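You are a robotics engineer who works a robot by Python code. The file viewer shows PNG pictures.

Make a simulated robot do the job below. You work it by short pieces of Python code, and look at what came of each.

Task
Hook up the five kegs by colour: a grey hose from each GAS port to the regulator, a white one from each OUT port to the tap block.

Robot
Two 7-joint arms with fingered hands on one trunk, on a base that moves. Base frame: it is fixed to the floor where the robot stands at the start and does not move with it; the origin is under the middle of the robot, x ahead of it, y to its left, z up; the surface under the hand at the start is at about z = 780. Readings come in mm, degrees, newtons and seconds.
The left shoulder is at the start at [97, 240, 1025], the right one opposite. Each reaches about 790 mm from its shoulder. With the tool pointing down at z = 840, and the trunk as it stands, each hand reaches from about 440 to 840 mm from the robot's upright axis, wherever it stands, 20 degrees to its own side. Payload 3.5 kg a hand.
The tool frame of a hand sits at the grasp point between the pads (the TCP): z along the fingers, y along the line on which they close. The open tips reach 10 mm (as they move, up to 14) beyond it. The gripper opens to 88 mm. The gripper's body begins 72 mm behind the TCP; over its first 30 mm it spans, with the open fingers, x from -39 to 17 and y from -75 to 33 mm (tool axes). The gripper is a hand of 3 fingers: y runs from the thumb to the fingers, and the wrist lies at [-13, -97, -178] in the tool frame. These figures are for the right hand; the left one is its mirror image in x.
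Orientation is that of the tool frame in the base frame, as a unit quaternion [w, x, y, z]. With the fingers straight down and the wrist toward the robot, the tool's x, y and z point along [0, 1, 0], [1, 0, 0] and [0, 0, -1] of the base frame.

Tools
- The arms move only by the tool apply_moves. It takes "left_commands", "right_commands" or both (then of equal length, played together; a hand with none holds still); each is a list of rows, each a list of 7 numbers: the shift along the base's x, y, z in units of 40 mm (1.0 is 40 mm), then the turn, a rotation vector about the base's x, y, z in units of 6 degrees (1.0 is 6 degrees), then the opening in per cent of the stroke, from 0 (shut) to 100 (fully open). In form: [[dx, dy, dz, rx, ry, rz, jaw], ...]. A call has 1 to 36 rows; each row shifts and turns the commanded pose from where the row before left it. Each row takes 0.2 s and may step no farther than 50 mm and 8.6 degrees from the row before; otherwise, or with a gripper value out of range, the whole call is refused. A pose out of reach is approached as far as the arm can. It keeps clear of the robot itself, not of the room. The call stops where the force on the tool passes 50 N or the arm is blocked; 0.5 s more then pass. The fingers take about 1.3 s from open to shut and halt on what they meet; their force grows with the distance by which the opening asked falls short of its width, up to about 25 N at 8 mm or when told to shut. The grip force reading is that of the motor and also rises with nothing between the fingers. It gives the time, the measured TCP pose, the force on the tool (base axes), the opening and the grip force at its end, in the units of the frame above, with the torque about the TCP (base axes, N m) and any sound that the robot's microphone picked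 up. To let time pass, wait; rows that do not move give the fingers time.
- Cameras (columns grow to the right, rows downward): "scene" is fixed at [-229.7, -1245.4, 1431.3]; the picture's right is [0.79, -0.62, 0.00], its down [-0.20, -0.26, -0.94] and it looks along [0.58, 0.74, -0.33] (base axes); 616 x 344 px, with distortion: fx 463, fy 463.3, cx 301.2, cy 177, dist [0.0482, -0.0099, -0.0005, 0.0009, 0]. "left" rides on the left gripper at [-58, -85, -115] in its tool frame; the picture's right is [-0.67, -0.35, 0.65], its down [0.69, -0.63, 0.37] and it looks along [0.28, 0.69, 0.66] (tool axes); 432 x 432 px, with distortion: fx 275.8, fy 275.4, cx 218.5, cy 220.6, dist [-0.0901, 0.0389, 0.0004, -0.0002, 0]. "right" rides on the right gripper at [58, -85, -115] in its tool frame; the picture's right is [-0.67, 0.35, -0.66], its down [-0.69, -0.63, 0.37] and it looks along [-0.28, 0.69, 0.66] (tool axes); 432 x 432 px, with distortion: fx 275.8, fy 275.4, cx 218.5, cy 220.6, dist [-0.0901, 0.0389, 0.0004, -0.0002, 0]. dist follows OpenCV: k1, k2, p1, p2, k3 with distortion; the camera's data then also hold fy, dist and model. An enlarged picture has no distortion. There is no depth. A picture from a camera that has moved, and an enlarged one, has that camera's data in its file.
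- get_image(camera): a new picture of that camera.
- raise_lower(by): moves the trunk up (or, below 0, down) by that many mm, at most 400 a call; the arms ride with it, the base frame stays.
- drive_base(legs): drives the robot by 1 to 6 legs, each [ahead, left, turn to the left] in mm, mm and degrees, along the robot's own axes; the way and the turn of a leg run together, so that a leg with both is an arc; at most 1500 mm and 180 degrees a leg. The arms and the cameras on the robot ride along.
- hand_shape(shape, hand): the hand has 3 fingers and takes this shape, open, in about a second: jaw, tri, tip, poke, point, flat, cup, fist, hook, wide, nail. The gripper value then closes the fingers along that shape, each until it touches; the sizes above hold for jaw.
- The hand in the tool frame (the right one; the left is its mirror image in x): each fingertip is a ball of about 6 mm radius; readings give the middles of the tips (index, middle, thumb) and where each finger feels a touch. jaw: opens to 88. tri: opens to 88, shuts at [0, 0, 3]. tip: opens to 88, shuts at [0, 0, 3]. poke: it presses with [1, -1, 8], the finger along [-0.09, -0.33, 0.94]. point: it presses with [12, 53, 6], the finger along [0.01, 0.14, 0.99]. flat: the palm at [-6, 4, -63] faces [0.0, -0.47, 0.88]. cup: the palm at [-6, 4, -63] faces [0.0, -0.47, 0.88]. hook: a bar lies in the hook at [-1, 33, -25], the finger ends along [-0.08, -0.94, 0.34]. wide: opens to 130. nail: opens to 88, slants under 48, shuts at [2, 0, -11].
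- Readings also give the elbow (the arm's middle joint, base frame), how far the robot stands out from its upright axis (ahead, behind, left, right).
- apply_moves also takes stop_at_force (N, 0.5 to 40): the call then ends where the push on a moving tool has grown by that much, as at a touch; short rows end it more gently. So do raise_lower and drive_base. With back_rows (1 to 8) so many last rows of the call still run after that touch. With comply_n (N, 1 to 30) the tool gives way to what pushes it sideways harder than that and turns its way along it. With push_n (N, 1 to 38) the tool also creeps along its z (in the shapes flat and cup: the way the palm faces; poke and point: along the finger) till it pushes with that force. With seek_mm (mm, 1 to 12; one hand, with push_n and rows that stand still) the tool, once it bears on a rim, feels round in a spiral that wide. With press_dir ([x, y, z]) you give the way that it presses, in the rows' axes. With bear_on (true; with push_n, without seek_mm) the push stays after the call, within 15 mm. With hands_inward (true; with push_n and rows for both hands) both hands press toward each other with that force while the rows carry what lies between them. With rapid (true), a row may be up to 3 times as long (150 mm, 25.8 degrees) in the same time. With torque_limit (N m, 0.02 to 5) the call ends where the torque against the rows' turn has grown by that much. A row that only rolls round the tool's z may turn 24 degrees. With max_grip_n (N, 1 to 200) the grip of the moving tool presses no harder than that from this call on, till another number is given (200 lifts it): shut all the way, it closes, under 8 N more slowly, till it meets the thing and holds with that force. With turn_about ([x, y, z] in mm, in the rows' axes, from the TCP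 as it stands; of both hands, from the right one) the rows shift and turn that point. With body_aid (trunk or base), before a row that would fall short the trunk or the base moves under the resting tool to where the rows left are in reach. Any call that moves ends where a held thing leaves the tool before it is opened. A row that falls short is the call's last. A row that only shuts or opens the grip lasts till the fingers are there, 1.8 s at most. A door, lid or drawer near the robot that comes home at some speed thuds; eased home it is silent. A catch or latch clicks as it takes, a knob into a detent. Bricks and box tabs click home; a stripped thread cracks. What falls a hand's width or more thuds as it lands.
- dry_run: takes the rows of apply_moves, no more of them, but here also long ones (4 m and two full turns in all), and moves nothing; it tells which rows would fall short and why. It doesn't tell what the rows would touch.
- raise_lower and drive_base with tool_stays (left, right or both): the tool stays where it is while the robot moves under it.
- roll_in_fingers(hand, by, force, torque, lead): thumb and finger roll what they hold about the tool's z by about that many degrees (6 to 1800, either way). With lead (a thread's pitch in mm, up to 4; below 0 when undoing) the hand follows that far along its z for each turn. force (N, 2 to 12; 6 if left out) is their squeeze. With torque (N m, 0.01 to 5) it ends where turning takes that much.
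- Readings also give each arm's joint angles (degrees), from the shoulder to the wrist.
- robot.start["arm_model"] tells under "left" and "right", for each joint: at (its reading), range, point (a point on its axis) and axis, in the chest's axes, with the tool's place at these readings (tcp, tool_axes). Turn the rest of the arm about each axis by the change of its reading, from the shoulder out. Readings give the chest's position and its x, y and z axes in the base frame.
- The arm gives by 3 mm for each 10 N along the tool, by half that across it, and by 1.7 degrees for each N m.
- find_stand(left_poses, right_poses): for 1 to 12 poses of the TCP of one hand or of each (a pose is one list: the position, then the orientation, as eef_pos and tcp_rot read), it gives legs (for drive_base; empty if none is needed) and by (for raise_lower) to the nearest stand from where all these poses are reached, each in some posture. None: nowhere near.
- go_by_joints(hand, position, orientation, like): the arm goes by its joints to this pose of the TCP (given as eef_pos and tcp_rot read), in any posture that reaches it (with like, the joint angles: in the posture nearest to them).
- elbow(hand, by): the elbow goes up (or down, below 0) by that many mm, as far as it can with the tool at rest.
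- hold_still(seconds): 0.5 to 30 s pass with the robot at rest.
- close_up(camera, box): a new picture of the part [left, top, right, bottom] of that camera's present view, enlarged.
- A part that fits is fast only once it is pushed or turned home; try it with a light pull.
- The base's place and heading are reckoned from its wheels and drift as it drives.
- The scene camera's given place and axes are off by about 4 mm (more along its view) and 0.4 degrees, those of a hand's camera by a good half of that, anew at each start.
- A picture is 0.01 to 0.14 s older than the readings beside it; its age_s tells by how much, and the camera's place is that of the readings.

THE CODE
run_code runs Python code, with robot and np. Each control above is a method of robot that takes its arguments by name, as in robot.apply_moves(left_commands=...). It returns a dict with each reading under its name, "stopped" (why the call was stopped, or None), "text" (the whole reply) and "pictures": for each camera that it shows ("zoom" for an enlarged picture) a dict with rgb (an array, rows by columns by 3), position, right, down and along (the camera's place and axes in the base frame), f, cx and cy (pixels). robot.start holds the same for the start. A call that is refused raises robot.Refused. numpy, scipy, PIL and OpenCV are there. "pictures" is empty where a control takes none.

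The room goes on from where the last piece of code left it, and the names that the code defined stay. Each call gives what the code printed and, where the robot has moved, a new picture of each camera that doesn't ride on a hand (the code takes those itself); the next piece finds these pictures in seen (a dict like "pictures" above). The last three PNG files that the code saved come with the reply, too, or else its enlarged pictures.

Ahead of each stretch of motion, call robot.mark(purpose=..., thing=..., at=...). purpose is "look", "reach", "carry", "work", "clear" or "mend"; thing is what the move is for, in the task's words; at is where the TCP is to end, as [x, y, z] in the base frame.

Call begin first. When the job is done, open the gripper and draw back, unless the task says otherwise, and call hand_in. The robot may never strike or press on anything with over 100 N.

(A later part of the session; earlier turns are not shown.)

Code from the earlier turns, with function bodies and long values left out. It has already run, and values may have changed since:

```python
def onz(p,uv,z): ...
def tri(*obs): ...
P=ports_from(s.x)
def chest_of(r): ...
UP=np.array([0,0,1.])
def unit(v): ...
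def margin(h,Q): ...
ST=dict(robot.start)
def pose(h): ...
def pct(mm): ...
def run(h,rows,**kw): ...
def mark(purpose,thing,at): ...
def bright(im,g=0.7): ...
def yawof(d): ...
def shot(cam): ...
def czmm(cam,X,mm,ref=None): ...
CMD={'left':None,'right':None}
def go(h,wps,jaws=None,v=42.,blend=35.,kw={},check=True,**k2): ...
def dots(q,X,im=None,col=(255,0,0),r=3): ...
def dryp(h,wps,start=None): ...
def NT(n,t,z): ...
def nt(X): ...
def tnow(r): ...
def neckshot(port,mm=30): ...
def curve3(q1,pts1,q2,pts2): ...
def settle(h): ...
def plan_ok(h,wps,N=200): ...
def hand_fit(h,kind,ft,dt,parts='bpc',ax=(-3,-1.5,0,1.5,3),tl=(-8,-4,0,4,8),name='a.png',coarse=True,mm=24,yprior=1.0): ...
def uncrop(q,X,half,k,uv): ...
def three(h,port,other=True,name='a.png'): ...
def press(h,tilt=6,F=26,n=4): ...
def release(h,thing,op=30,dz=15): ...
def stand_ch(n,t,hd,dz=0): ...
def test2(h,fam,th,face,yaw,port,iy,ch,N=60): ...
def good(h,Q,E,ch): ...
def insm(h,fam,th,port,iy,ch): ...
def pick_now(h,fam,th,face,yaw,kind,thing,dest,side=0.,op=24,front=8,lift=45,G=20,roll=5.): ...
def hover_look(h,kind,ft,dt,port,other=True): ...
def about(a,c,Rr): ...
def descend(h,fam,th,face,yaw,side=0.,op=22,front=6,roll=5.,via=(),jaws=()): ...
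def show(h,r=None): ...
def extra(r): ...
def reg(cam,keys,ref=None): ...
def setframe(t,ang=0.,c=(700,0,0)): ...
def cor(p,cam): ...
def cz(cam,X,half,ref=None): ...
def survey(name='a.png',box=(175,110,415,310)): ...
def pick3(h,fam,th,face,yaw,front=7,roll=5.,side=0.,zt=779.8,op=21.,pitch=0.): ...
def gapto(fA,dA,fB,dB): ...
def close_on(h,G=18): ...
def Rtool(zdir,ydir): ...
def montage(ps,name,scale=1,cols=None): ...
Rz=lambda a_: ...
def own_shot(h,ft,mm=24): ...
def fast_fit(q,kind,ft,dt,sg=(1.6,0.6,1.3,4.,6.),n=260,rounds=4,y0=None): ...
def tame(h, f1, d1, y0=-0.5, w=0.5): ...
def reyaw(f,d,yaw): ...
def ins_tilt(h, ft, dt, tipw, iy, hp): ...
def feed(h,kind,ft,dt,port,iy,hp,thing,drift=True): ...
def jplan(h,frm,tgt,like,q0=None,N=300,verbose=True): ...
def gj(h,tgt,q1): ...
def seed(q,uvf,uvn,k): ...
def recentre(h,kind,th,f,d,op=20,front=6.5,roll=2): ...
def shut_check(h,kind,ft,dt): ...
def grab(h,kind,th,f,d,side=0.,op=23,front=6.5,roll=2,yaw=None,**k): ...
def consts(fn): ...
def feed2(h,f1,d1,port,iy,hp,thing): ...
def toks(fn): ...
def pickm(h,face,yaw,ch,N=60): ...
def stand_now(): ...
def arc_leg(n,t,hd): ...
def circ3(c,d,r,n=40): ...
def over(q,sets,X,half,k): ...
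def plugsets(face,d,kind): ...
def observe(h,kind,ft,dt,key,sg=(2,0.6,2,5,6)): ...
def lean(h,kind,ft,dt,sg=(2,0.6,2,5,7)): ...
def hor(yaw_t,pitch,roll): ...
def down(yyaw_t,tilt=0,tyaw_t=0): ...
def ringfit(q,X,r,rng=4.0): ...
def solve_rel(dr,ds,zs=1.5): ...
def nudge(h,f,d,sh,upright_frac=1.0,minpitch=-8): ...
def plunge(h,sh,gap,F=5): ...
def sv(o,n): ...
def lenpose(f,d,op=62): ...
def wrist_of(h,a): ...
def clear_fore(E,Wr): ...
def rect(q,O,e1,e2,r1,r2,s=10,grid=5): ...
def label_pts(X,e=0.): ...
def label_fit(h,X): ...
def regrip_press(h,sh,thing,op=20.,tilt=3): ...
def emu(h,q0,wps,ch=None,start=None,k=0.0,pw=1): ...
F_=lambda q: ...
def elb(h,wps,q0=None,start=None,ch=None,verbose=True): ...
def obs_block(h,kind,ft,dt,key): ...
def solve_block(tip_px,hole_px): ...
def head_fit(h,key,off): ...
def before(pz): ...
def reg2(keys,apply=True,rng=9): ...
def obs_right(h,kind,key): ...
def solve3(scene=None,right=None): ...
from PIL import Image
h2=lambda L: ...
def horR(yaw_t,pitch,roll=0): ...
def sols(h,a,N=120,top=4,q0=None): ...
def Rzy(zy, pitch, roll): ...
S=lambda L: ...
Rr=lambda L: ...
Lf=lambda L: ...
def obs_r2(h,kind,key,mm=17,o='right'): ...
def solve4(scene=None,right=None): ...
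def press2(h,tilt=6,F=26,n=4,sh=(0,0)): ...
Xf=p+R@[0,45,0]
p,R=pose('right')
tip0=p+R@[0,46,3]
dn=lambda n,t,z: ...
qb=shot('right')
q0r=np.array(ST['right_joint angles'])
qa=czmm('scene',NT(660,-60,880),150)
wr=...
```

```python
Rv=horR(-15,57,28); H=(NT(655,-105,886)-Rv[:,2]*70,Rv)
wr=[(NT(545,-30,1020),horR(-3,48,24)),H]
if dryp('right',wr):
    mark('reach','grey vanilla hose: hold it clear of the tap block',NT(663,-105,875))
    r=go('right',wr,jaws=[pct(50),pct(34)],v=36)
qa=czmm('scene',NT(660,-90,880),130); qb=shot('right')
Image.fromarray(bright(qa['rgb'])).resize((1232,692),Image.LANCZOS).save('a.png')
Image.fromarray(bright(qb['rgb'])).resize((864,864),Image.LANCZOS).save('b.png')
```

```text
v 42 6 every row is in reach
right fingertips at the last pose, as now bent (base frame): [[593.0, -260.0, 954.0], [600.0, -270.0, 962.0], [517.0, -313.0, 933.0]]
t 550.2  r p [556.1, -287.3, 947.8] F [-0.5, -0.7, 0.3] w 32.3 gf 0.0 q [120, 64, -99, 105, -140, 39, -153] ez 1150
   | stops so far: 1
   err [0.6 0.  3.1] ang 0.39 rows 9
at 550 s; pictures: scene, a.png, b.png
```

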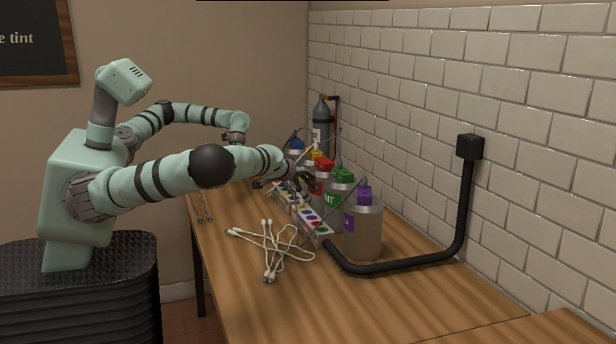

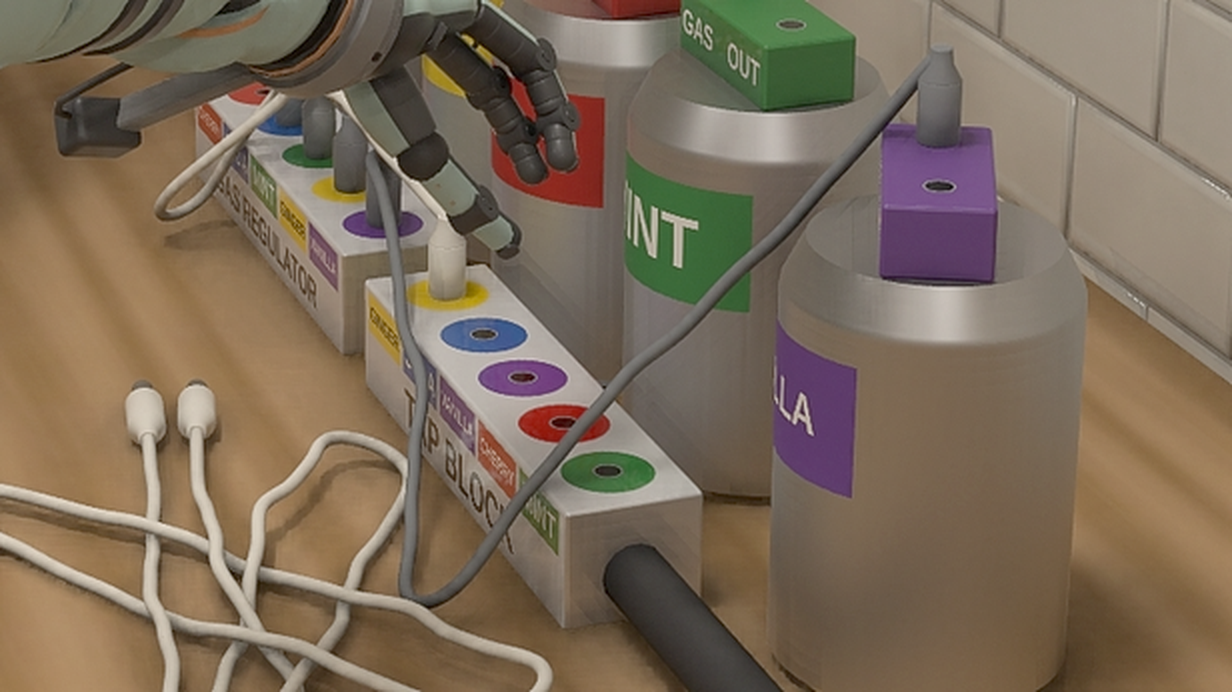

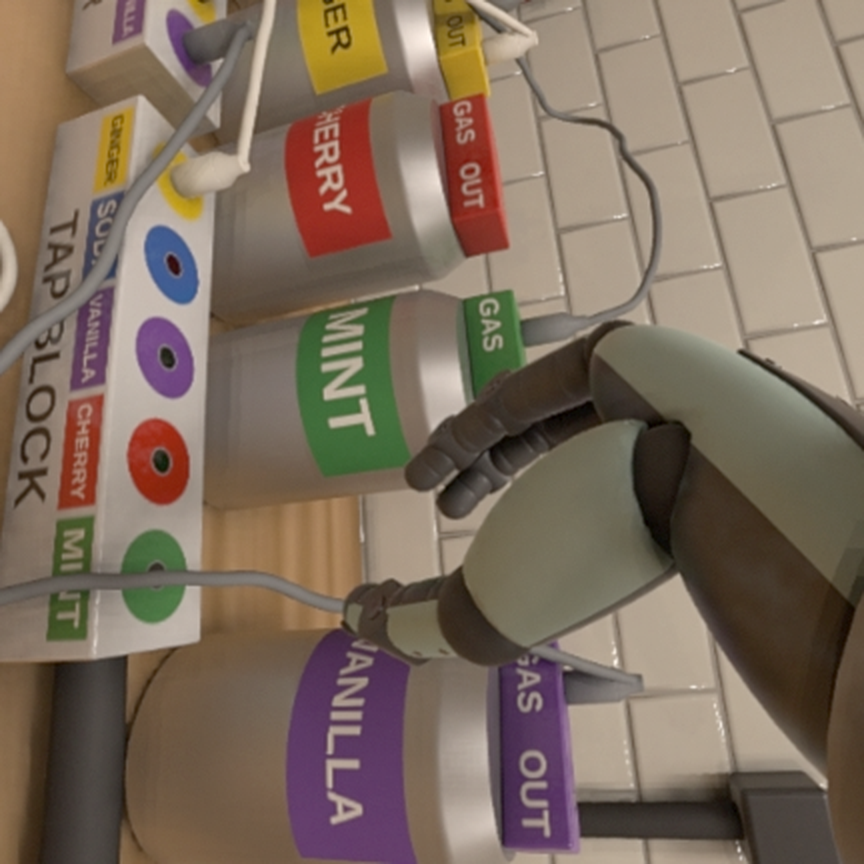

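```python
ks=h2([(925,70),(880,125),(820,190),(770,245),(720,295),(680,335),(640,362),(605,400),(565,450),(530,492),(495,540),(460,582),(430,602)])
kr=h2([(3,598),(60,585),(120,580),(190,578),(255,579),(300,595),(342,607)])
c=curve3(qb,kr,qa,ks); print(c)
Rs=h2([(375,160),(390,230),(400,290),(408,345),(421,380),(417,430),(412,500),(408,560),(407,590)])
Rr_=h2([(243,32),(215,90),(170,150),(125,205),(108,260),(80,300),(35,330),(3,362)])
print(curve3(qb,Rr_,qa,Rs))
```

```text
[[array([ 606., -101.,  810.])], [array([617., -97., 821.])], [array([629., -97., 834.])], [array([645., -97., 852.])], [array([660., -99., 870.])], [array([ 671., -106.,  883.])], [array([ 682., -112.,  895.])]]
[[array([650., 172., 862.])], [array([638., 123., 859.])], [array([632.,  89., 841.])], [array([626.,  60., 826.])], [array([620.,  29., 827.])], [array([615.,  10., 820.])], [array([609.,  -2., 805.])], [array([603., -17., 800.])]]
at 550 s; pictures: none, as the robot has not moved
```

```python
Rv=horR(-15,54,22); G=(NT(665,-102,876)+Rv[:,2]*16,Rv)
L1=(NT(640,-112,955),horR(-15,52,25)); L2=(NT(578,-122,1055),horR(-15,48,30))
if dryp('right',[(G[0]-Rv[:,2]*35,Rv),G,L1,L2]):
    mark('reach','grey vanilla hose: hold it clear of the tap block',G[0])
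    r=go('right',[(G[0]-Rv[:,2]*35,Rv),G],jaws=[pct(32),pct(30)],v=22,blend=12)
    r=run('right',[[0,0,0,0,0,0,0]],max_grip_n=8); CMD['right']=None
qa=czmm('scene',G[0],60); qb=czmm('right',G[0],50)
montage([bright(qa['rgb']),bright(qb['rgb'])],'a.png',1.5)
```

```text
v 42 7 every row is in reach
right fingertips at the last pose, as now bent (base frame): [[528.0, -285.0, 1059.0], [531.0, -296.0, 1068.0], [493.0, -313.0, 1047.0]]
t 552.0  r p [604.8, -312.1, 866.4] F [0.2, -0.7, 0.1] w 29.5 gf 0.0 q [109, 55, -100, 89, -145, 26, -155] ez 1098
   | stops so far: 1
   err [-0.8  1.9  3.3] ang 0.28 rows 7
t 553.5  r p [605.1, -312.4, 866.4] F [0.1, 0.4, 0.2] w 0.0 gf 8.2 q [109, 55, -100, 89, -145, 26, -155] ez 1097
   | stops so far: 1
at 553 s; pictures: scene, a.png
```

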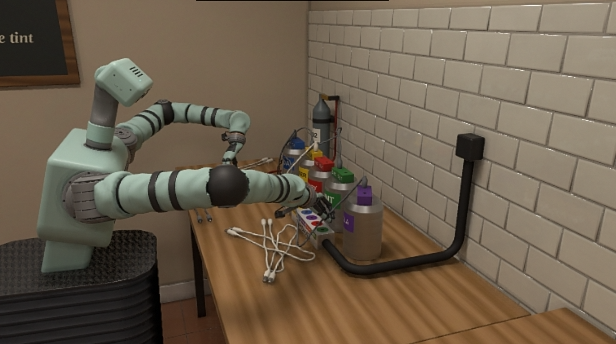

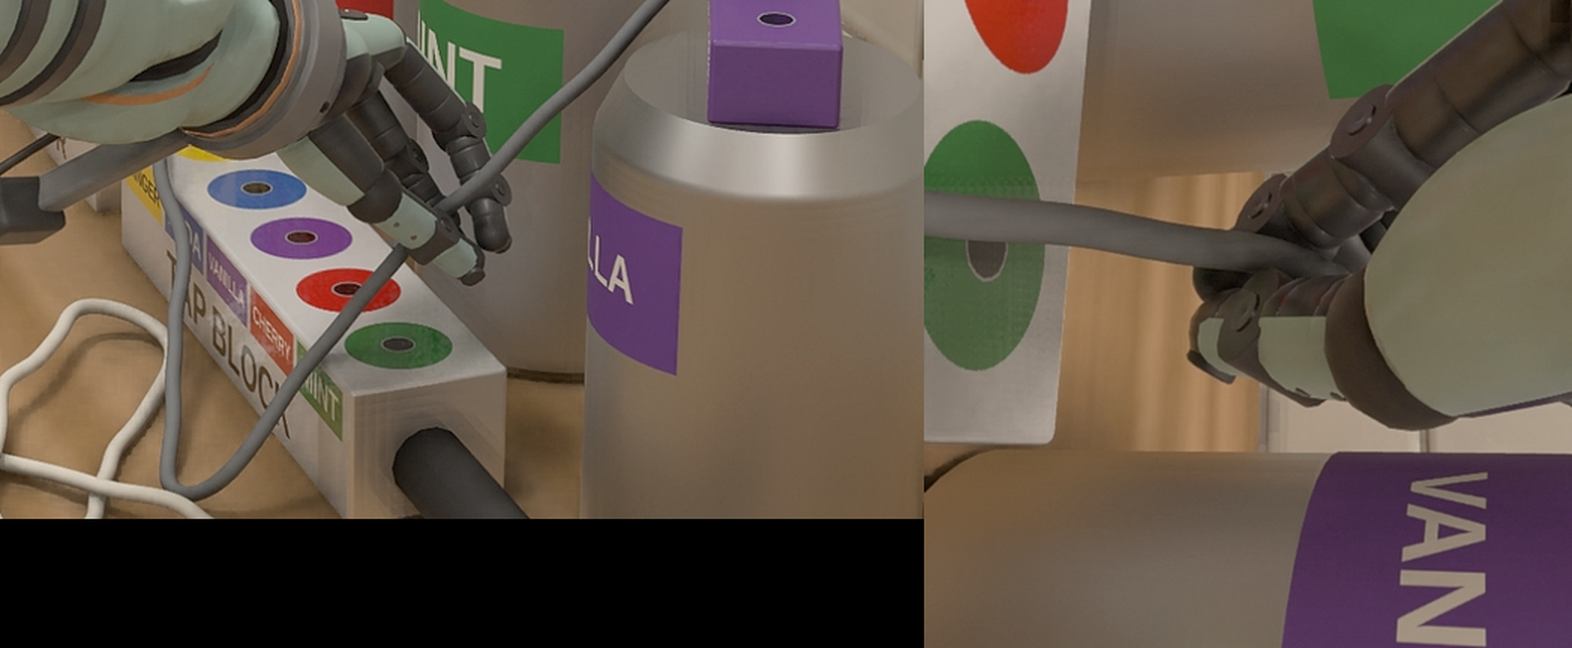

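```python
L1=(NT(612,-110,935),horR(-15,52,25))
mark('carry','grey vanilla hose: hold it clear of the tap block',L2[0])
r=go('right',[L1,L2],v=26,kw=dict(max_grip_n=8))
qa=czmm('scene',NT(600,-20,920),260); qb=shot('right')
Image.fromarray(bright(qa['rgb'])).resize((1232,692),Image.LANCZOS).save('a.png')
Image.fromarray(bright(qb['rgb'])).resize((864,864),Image.LANCZOS).save('b.png')
```

```text
t 556.2  r p [510.9, -301.5, 1053.0] F [3.8, -0.7, -1.8] w 0.0 gf 7.6 q [130, 76, -96, 116, -140, 48, -158] ez 1188
   | stops so far: 1
   err [ 2.  -1.5 -2. ] ang 0.55 rows 11
at 556 s; pictures: scene, a.png, b.png
```

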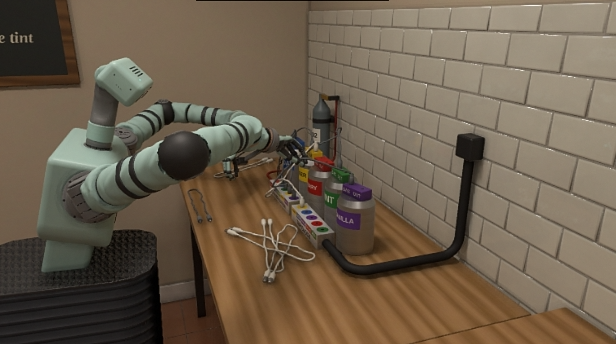

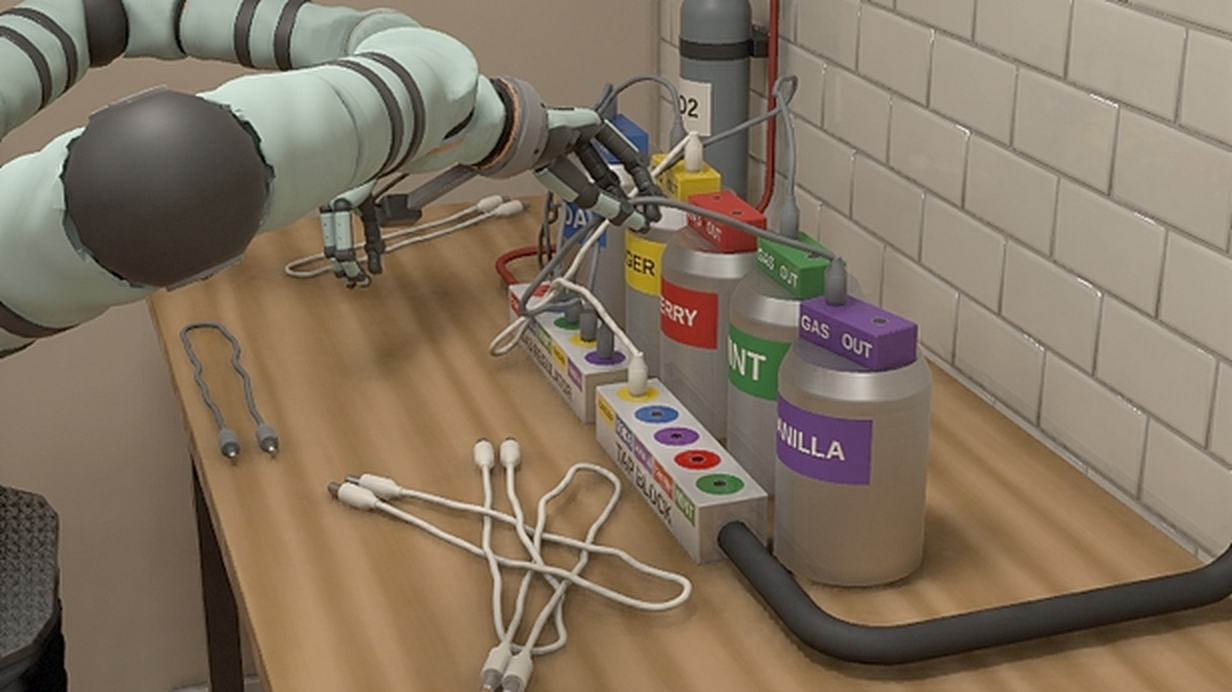

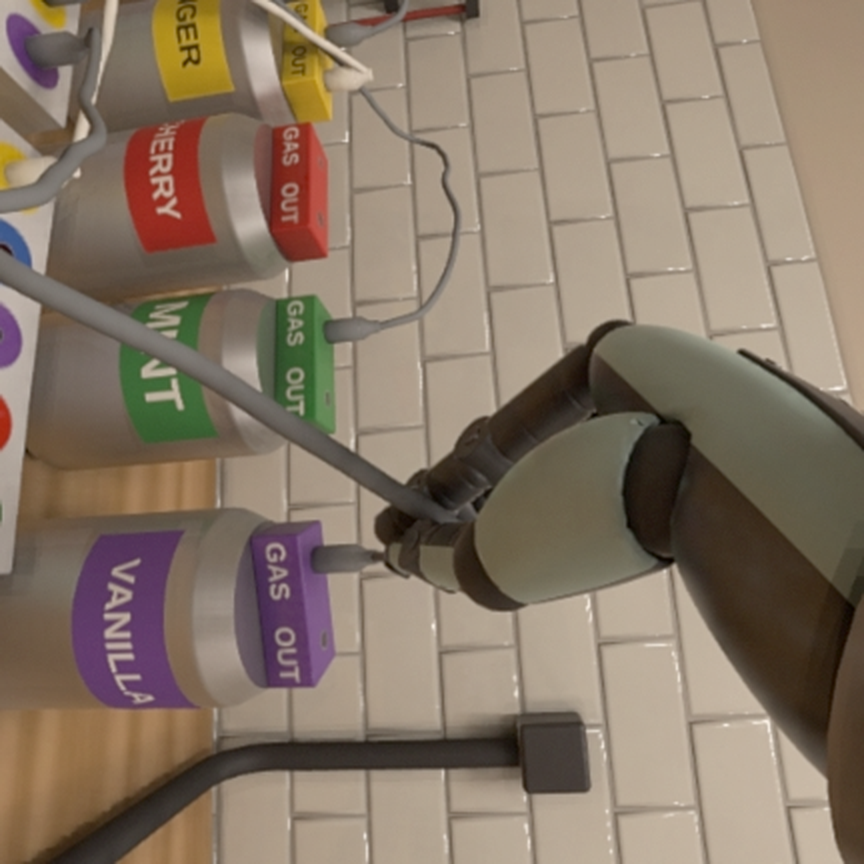

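```python
C0=(P['Gvanilla']+P['Ovanilla'])/2
qk=czmm('scene',C0+[0,0,-75],140); qr=czmm('right',C0+[0,0,-60],130)
def ring_pts(c,z,r): return circ3(np.r_[c[:2],z],UP,r,60)
im=dots(qk,np.vstack([ring_pts(C0,780,58),ring_pts(C0,930,58),P['Gvanilla'],P['Ovanilla']]),bright(qk['rgb']),r=1)
Image.fromarray(np.asarray(im)).resize((1232,692),Image.LANCZOS).save('a.png')
im=dots(qr,np.vstack([ring_pts(C0,780,58),ring_pts(C0,930,58),P['Gvanilla'],P['Ovanilla'],P['Omint'],P['Tmint']]),bright(qr['rgb']),r=1)
Image.fromarray(np.asarray(im)).resize((864,864),Image.LANCZOS).save('b.png')
print(nt(C0))
```

```text
[ 743.3 -180.6  974.6]
at 556 s; pictures: a.png, b.png
```

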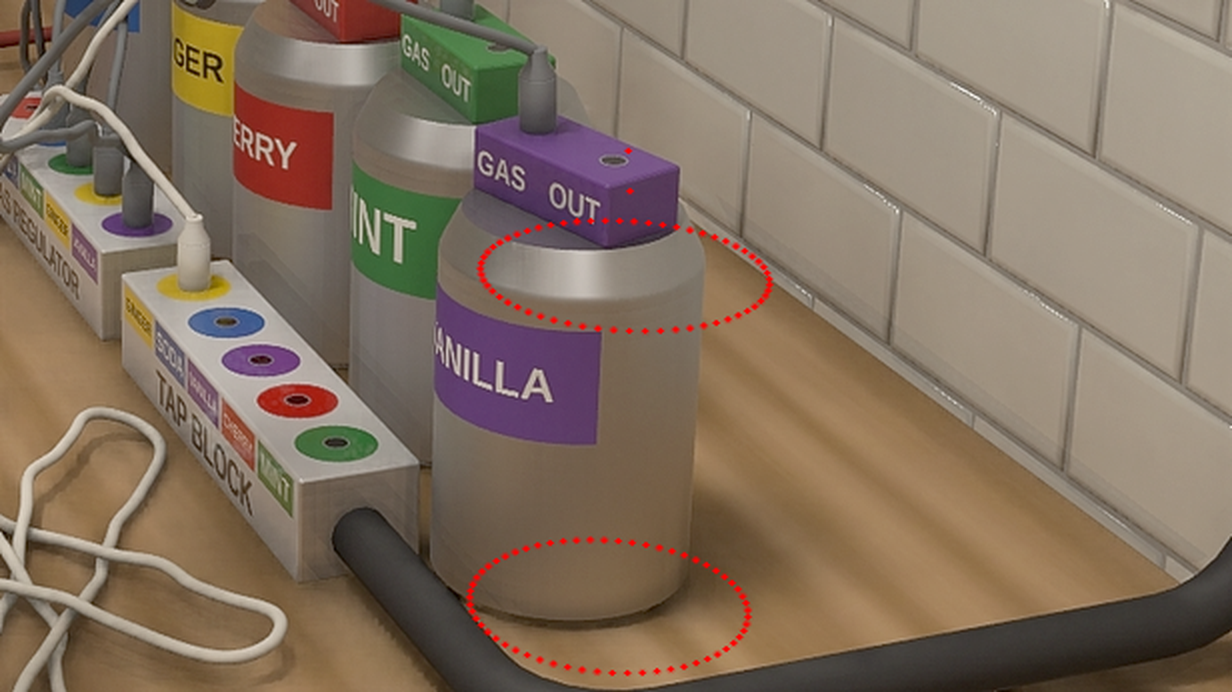

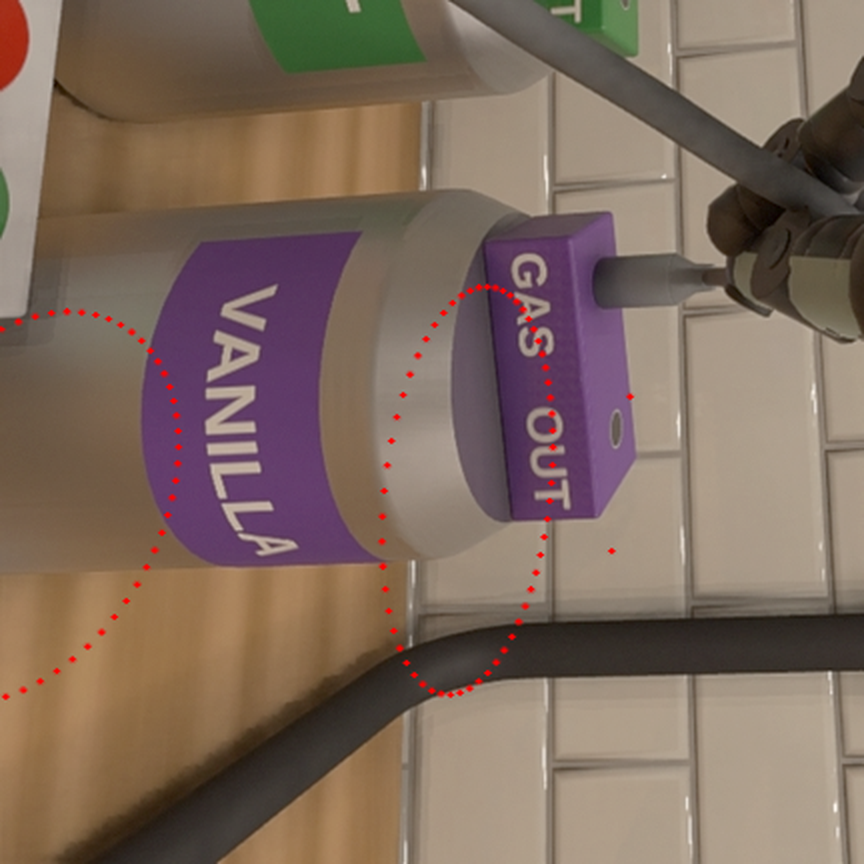

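```python
def T2(a,b): 
    o=tri((qk,(a[0]/2,a[1]/2)),(qr,(b[0]/2,b[1]/2))); return o
O_=T2((613,160),(616,429)); N_=T2((538,51),(703,277)); G_=T2((539,127),(603,282))
print(O_,N_,G_)
O_,N_,G_=[x[0] if isinstance(x,tuple) else x for x in (O_,N_,G_)]
print(nt(O_),nt(N_),nt(G_), 'onz',nt(onz(qk,(613/2,160/2),974.6)),nt(onz(qk,(539/2,127/2),974.6)))
dv=nt(G_)-nt(O_); print('head yaw',np.degrees(np.arctan2(dv[1],dv[0]))-90, np.linalg.norm(dv), 'centre',(nt(G_)+nt(O_))/2)
s0=robot.start['pictures']['scene']['rgb']
Image.fromarray(bright(s0[110:290,250:450])).resize((1000,900),Image.LANCZOS).save('a.png')
```

```text
(array([ 649.9, -396.5,  974. ]), [0.5, 0.5]) (array([ 651.2, -349.9, 1006.9]), [1.2, 1.2]) (array([ 653. , -350.3,  974.2]), [0.4, 0.4])
[ 742.4 -168.5  974. ] [ 728.8 -123.9 1006.9] [ 730.7 -123.8  974.2] onz [ 742.4 -168.8  974.6] [ 730.8 -123.6  974.6]
head yaw 14.699955937515966 46.28415813933515 centre [ 736.5 -146.1  974.1]
at 556 s; pictures: a.png
```

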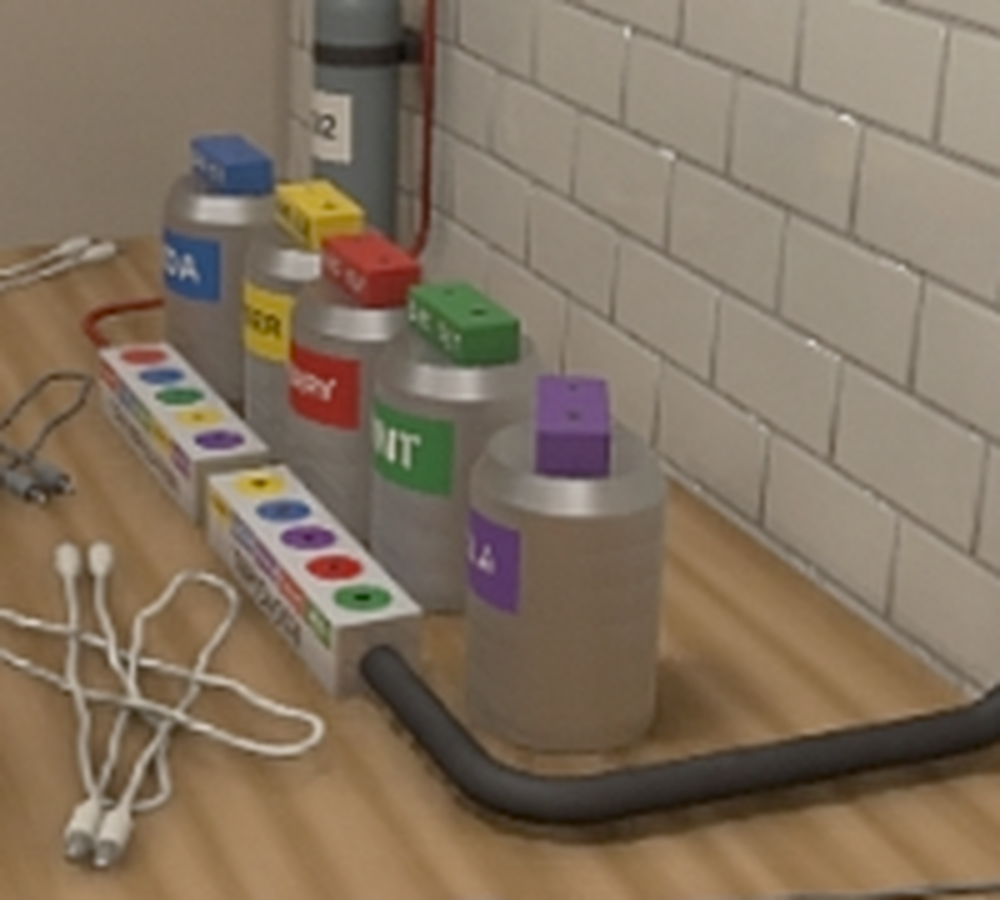

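```python
p,R=pose('right'); tg=(p+dn(26,2,-6),R)
mark('mend','grey vanilla hose: take the pull off the keg',tg[0])
r=go('right',[tg],v=8,kw=dict(max_grip_n=8))
qk=czmm('scene',C0+[0,0,-75],140)
im=dots(qk,np.vstack([O_,G_]),bright(qk['rgb']),r=1)
q5=czmm('scene',NT(750,230,980),110)
pts=[P[k] for k in P if k[0] in 'GO']+[P[k]+[0,0,35.5] for k in ('Gsoda','Gginger','Oginger','Gmint')]
im2=dots(q5,np.vstack(pts),bright(q5['rgb']),r=1)
Image.fromarray(np.asarray(im)).resize((1232,692),Image.LANCZOS).save('a.png')
Image.fromarray(np.asarray(im2)).resize((1232,692),Image.LANCZOS).save('b.png')
qr=shot('right'); im3=dots(qr,np.vstack(pts),bright(qr['rgb']),r=1)
Image.fromarray(np.asarray(im3)).resize((864,864),Image.LANCZOS).save('c.png')
```

```text
t 557.7  r p [536.9, -310.1, 1046.8] F [-0.4, 0.2, 0.3] w 0.0 gf 8.0 q [127, 72, -96, 110, -139, 44, -160] ez 1181
   | stops so far: 1
   err [ 0.7 -2.2 -0.2] ang 0.37 rows 6
at 558 s; pictures: scene, a.png, b.png, c.png
```

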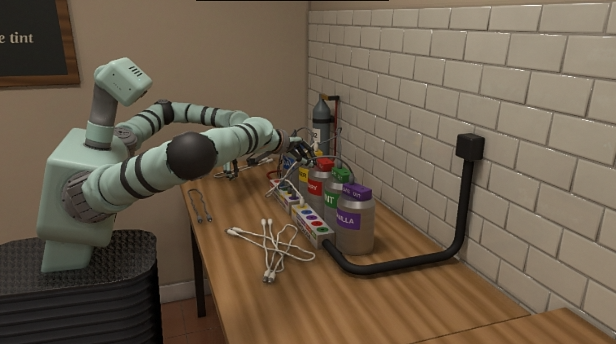

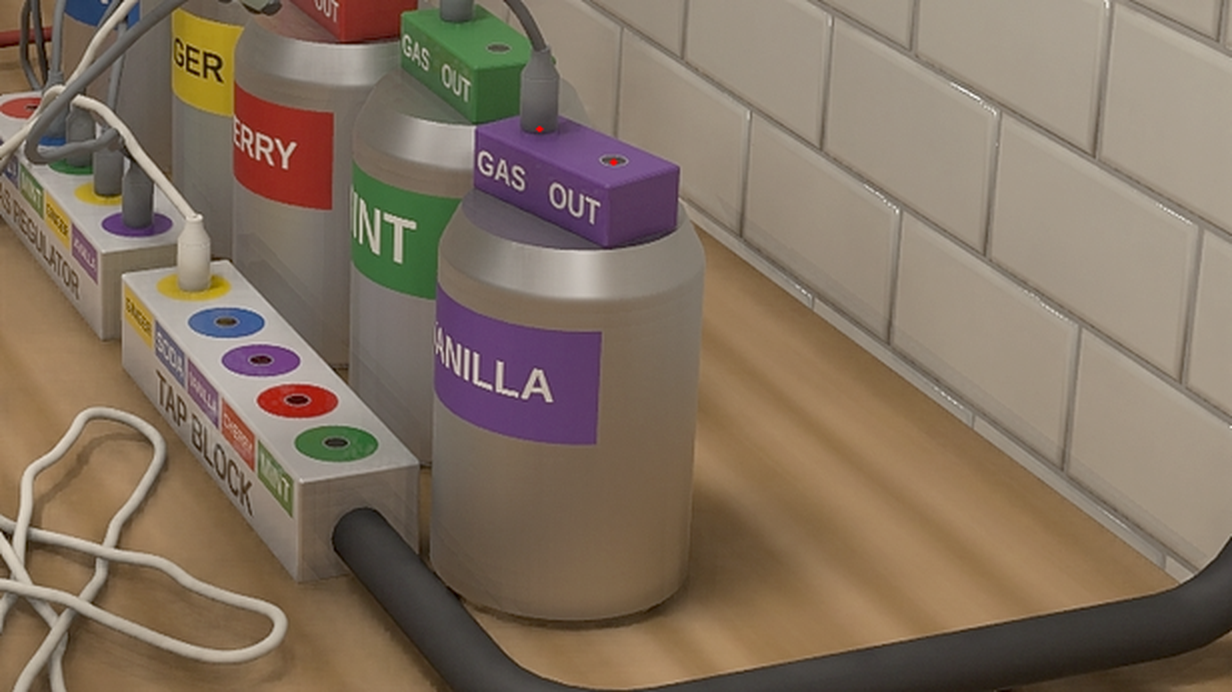

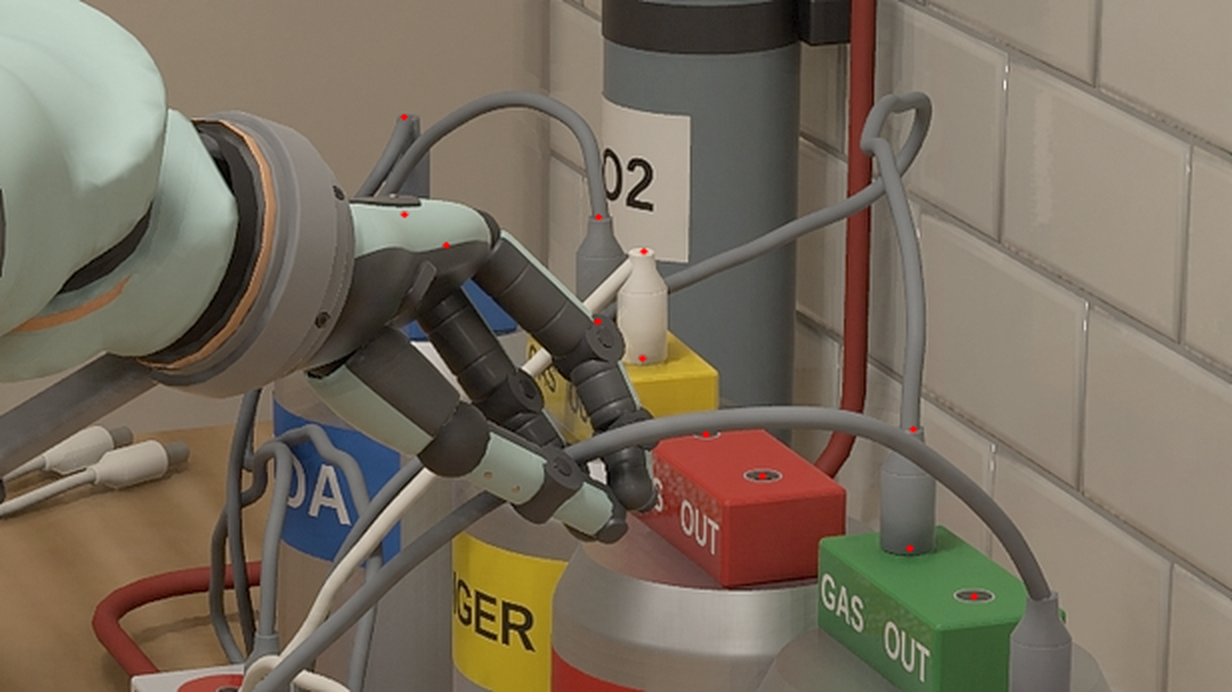

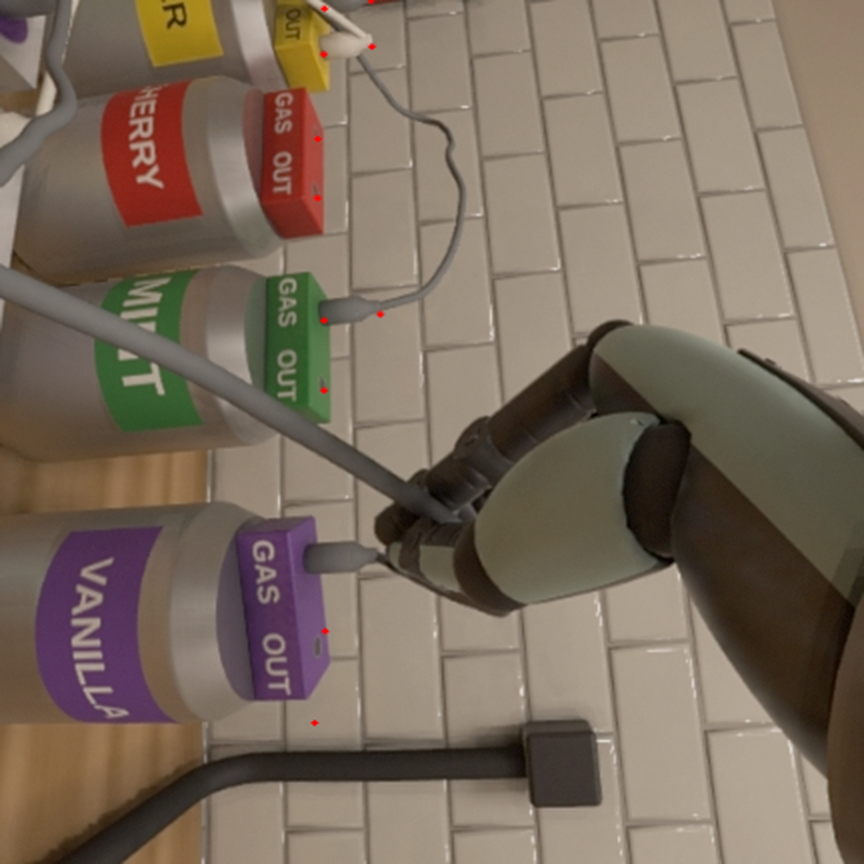

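```python
qw=czmm('scene',NT(500,-60,785),110)
Image.fromarray(bright(qw['rgb'])).resize((1540,865),Image.LANCZOS).save('a.png')
qo=czmm('scene',NT(500,-30,785),200)
im=rect(qo,NT(0,0,783),dn(0,-1,0),dn(-1,0,0),(-200,330),(-680,-320),s=2.2,grid=50)
Image.fromarray(np.asarray(im).astype(np.uint8)).save('b.png')
```

```text
at 558 s; pictures: a.png, b.png
```

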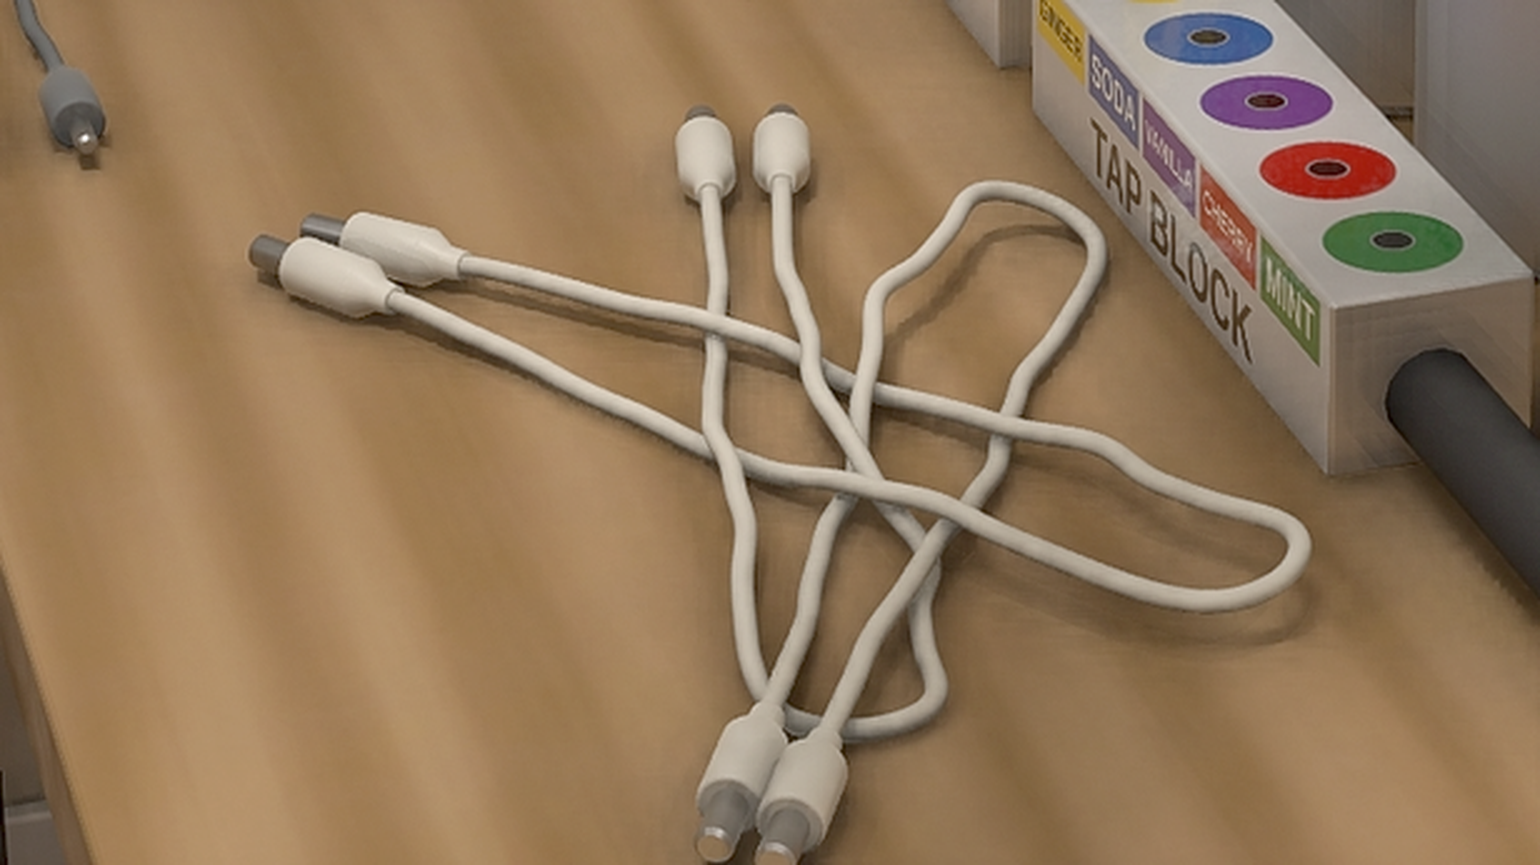

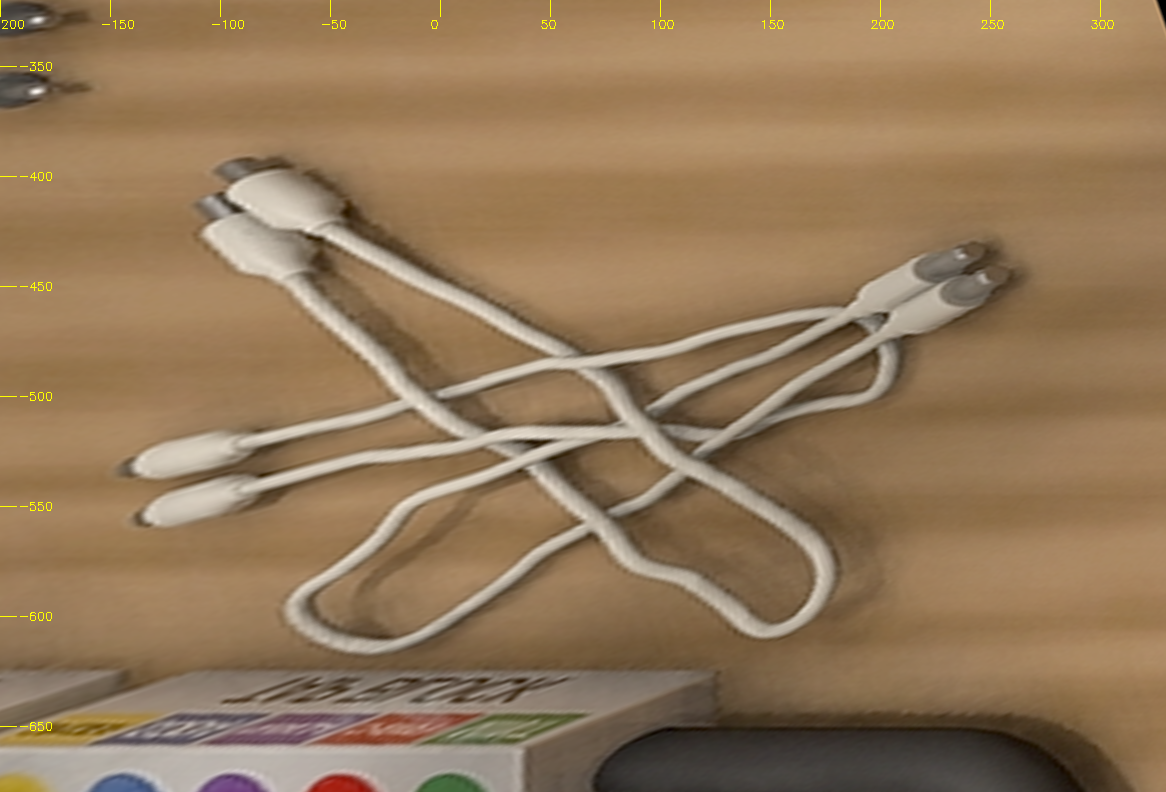

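```python
k=2.5
PL={}
for nm,(uf,un) in dict(W3a=((703,130),(709,188)),W3b=((781,126),(781,178)),W4a=((350,232),(464,266)),W4b=((290,260),(396,297)),W5a=((728,800),(770,712)),W5b=((792,818),(830,738))).items():
    f_=onz(qw,(uf[0]/k,uf[1]/k),787.8); n_=onz(qw,(un[0]/k,un[1]/k),787.8); d_=unit(f_-n_); PL[nm]=(f_,d_)
    print(nm,nt(f_).round(1),'len %.1f'%np.linalg.norm(f_-n_),'yaw_t %.0f'%(yawof(d_)+18.6))
qa=czmm('scene',NT(610,0,950),170); ql=shot('left'); qb=shot('right')
Image.fromarray(bright(qa['rgb'])).resize((1232,692),Image.LANCZOS).save('a.png')
montage([bright(ql['rgb']),bright(qb['rgb'])],'b.png',2)
```

```text
W3a [527.8 117.9 787.8] len 39.3 yaw_t 77
W3b [549.6 113.2 787.8] len 35.2 yaw_t 74
W4a [418.9  84.7 787.8] len 39.9 yaw_t 129
W4b [400.1  72.7 787.8] len 38.9 yaw_t 125
W5a [ 439.9 -232.7  787.8] len 38.6 yaw_t -120
W5b [ 451.4 -244.7  787.8] len 34.7 yaw_t -120
at 558 s; pictures: a.png, b.png
```

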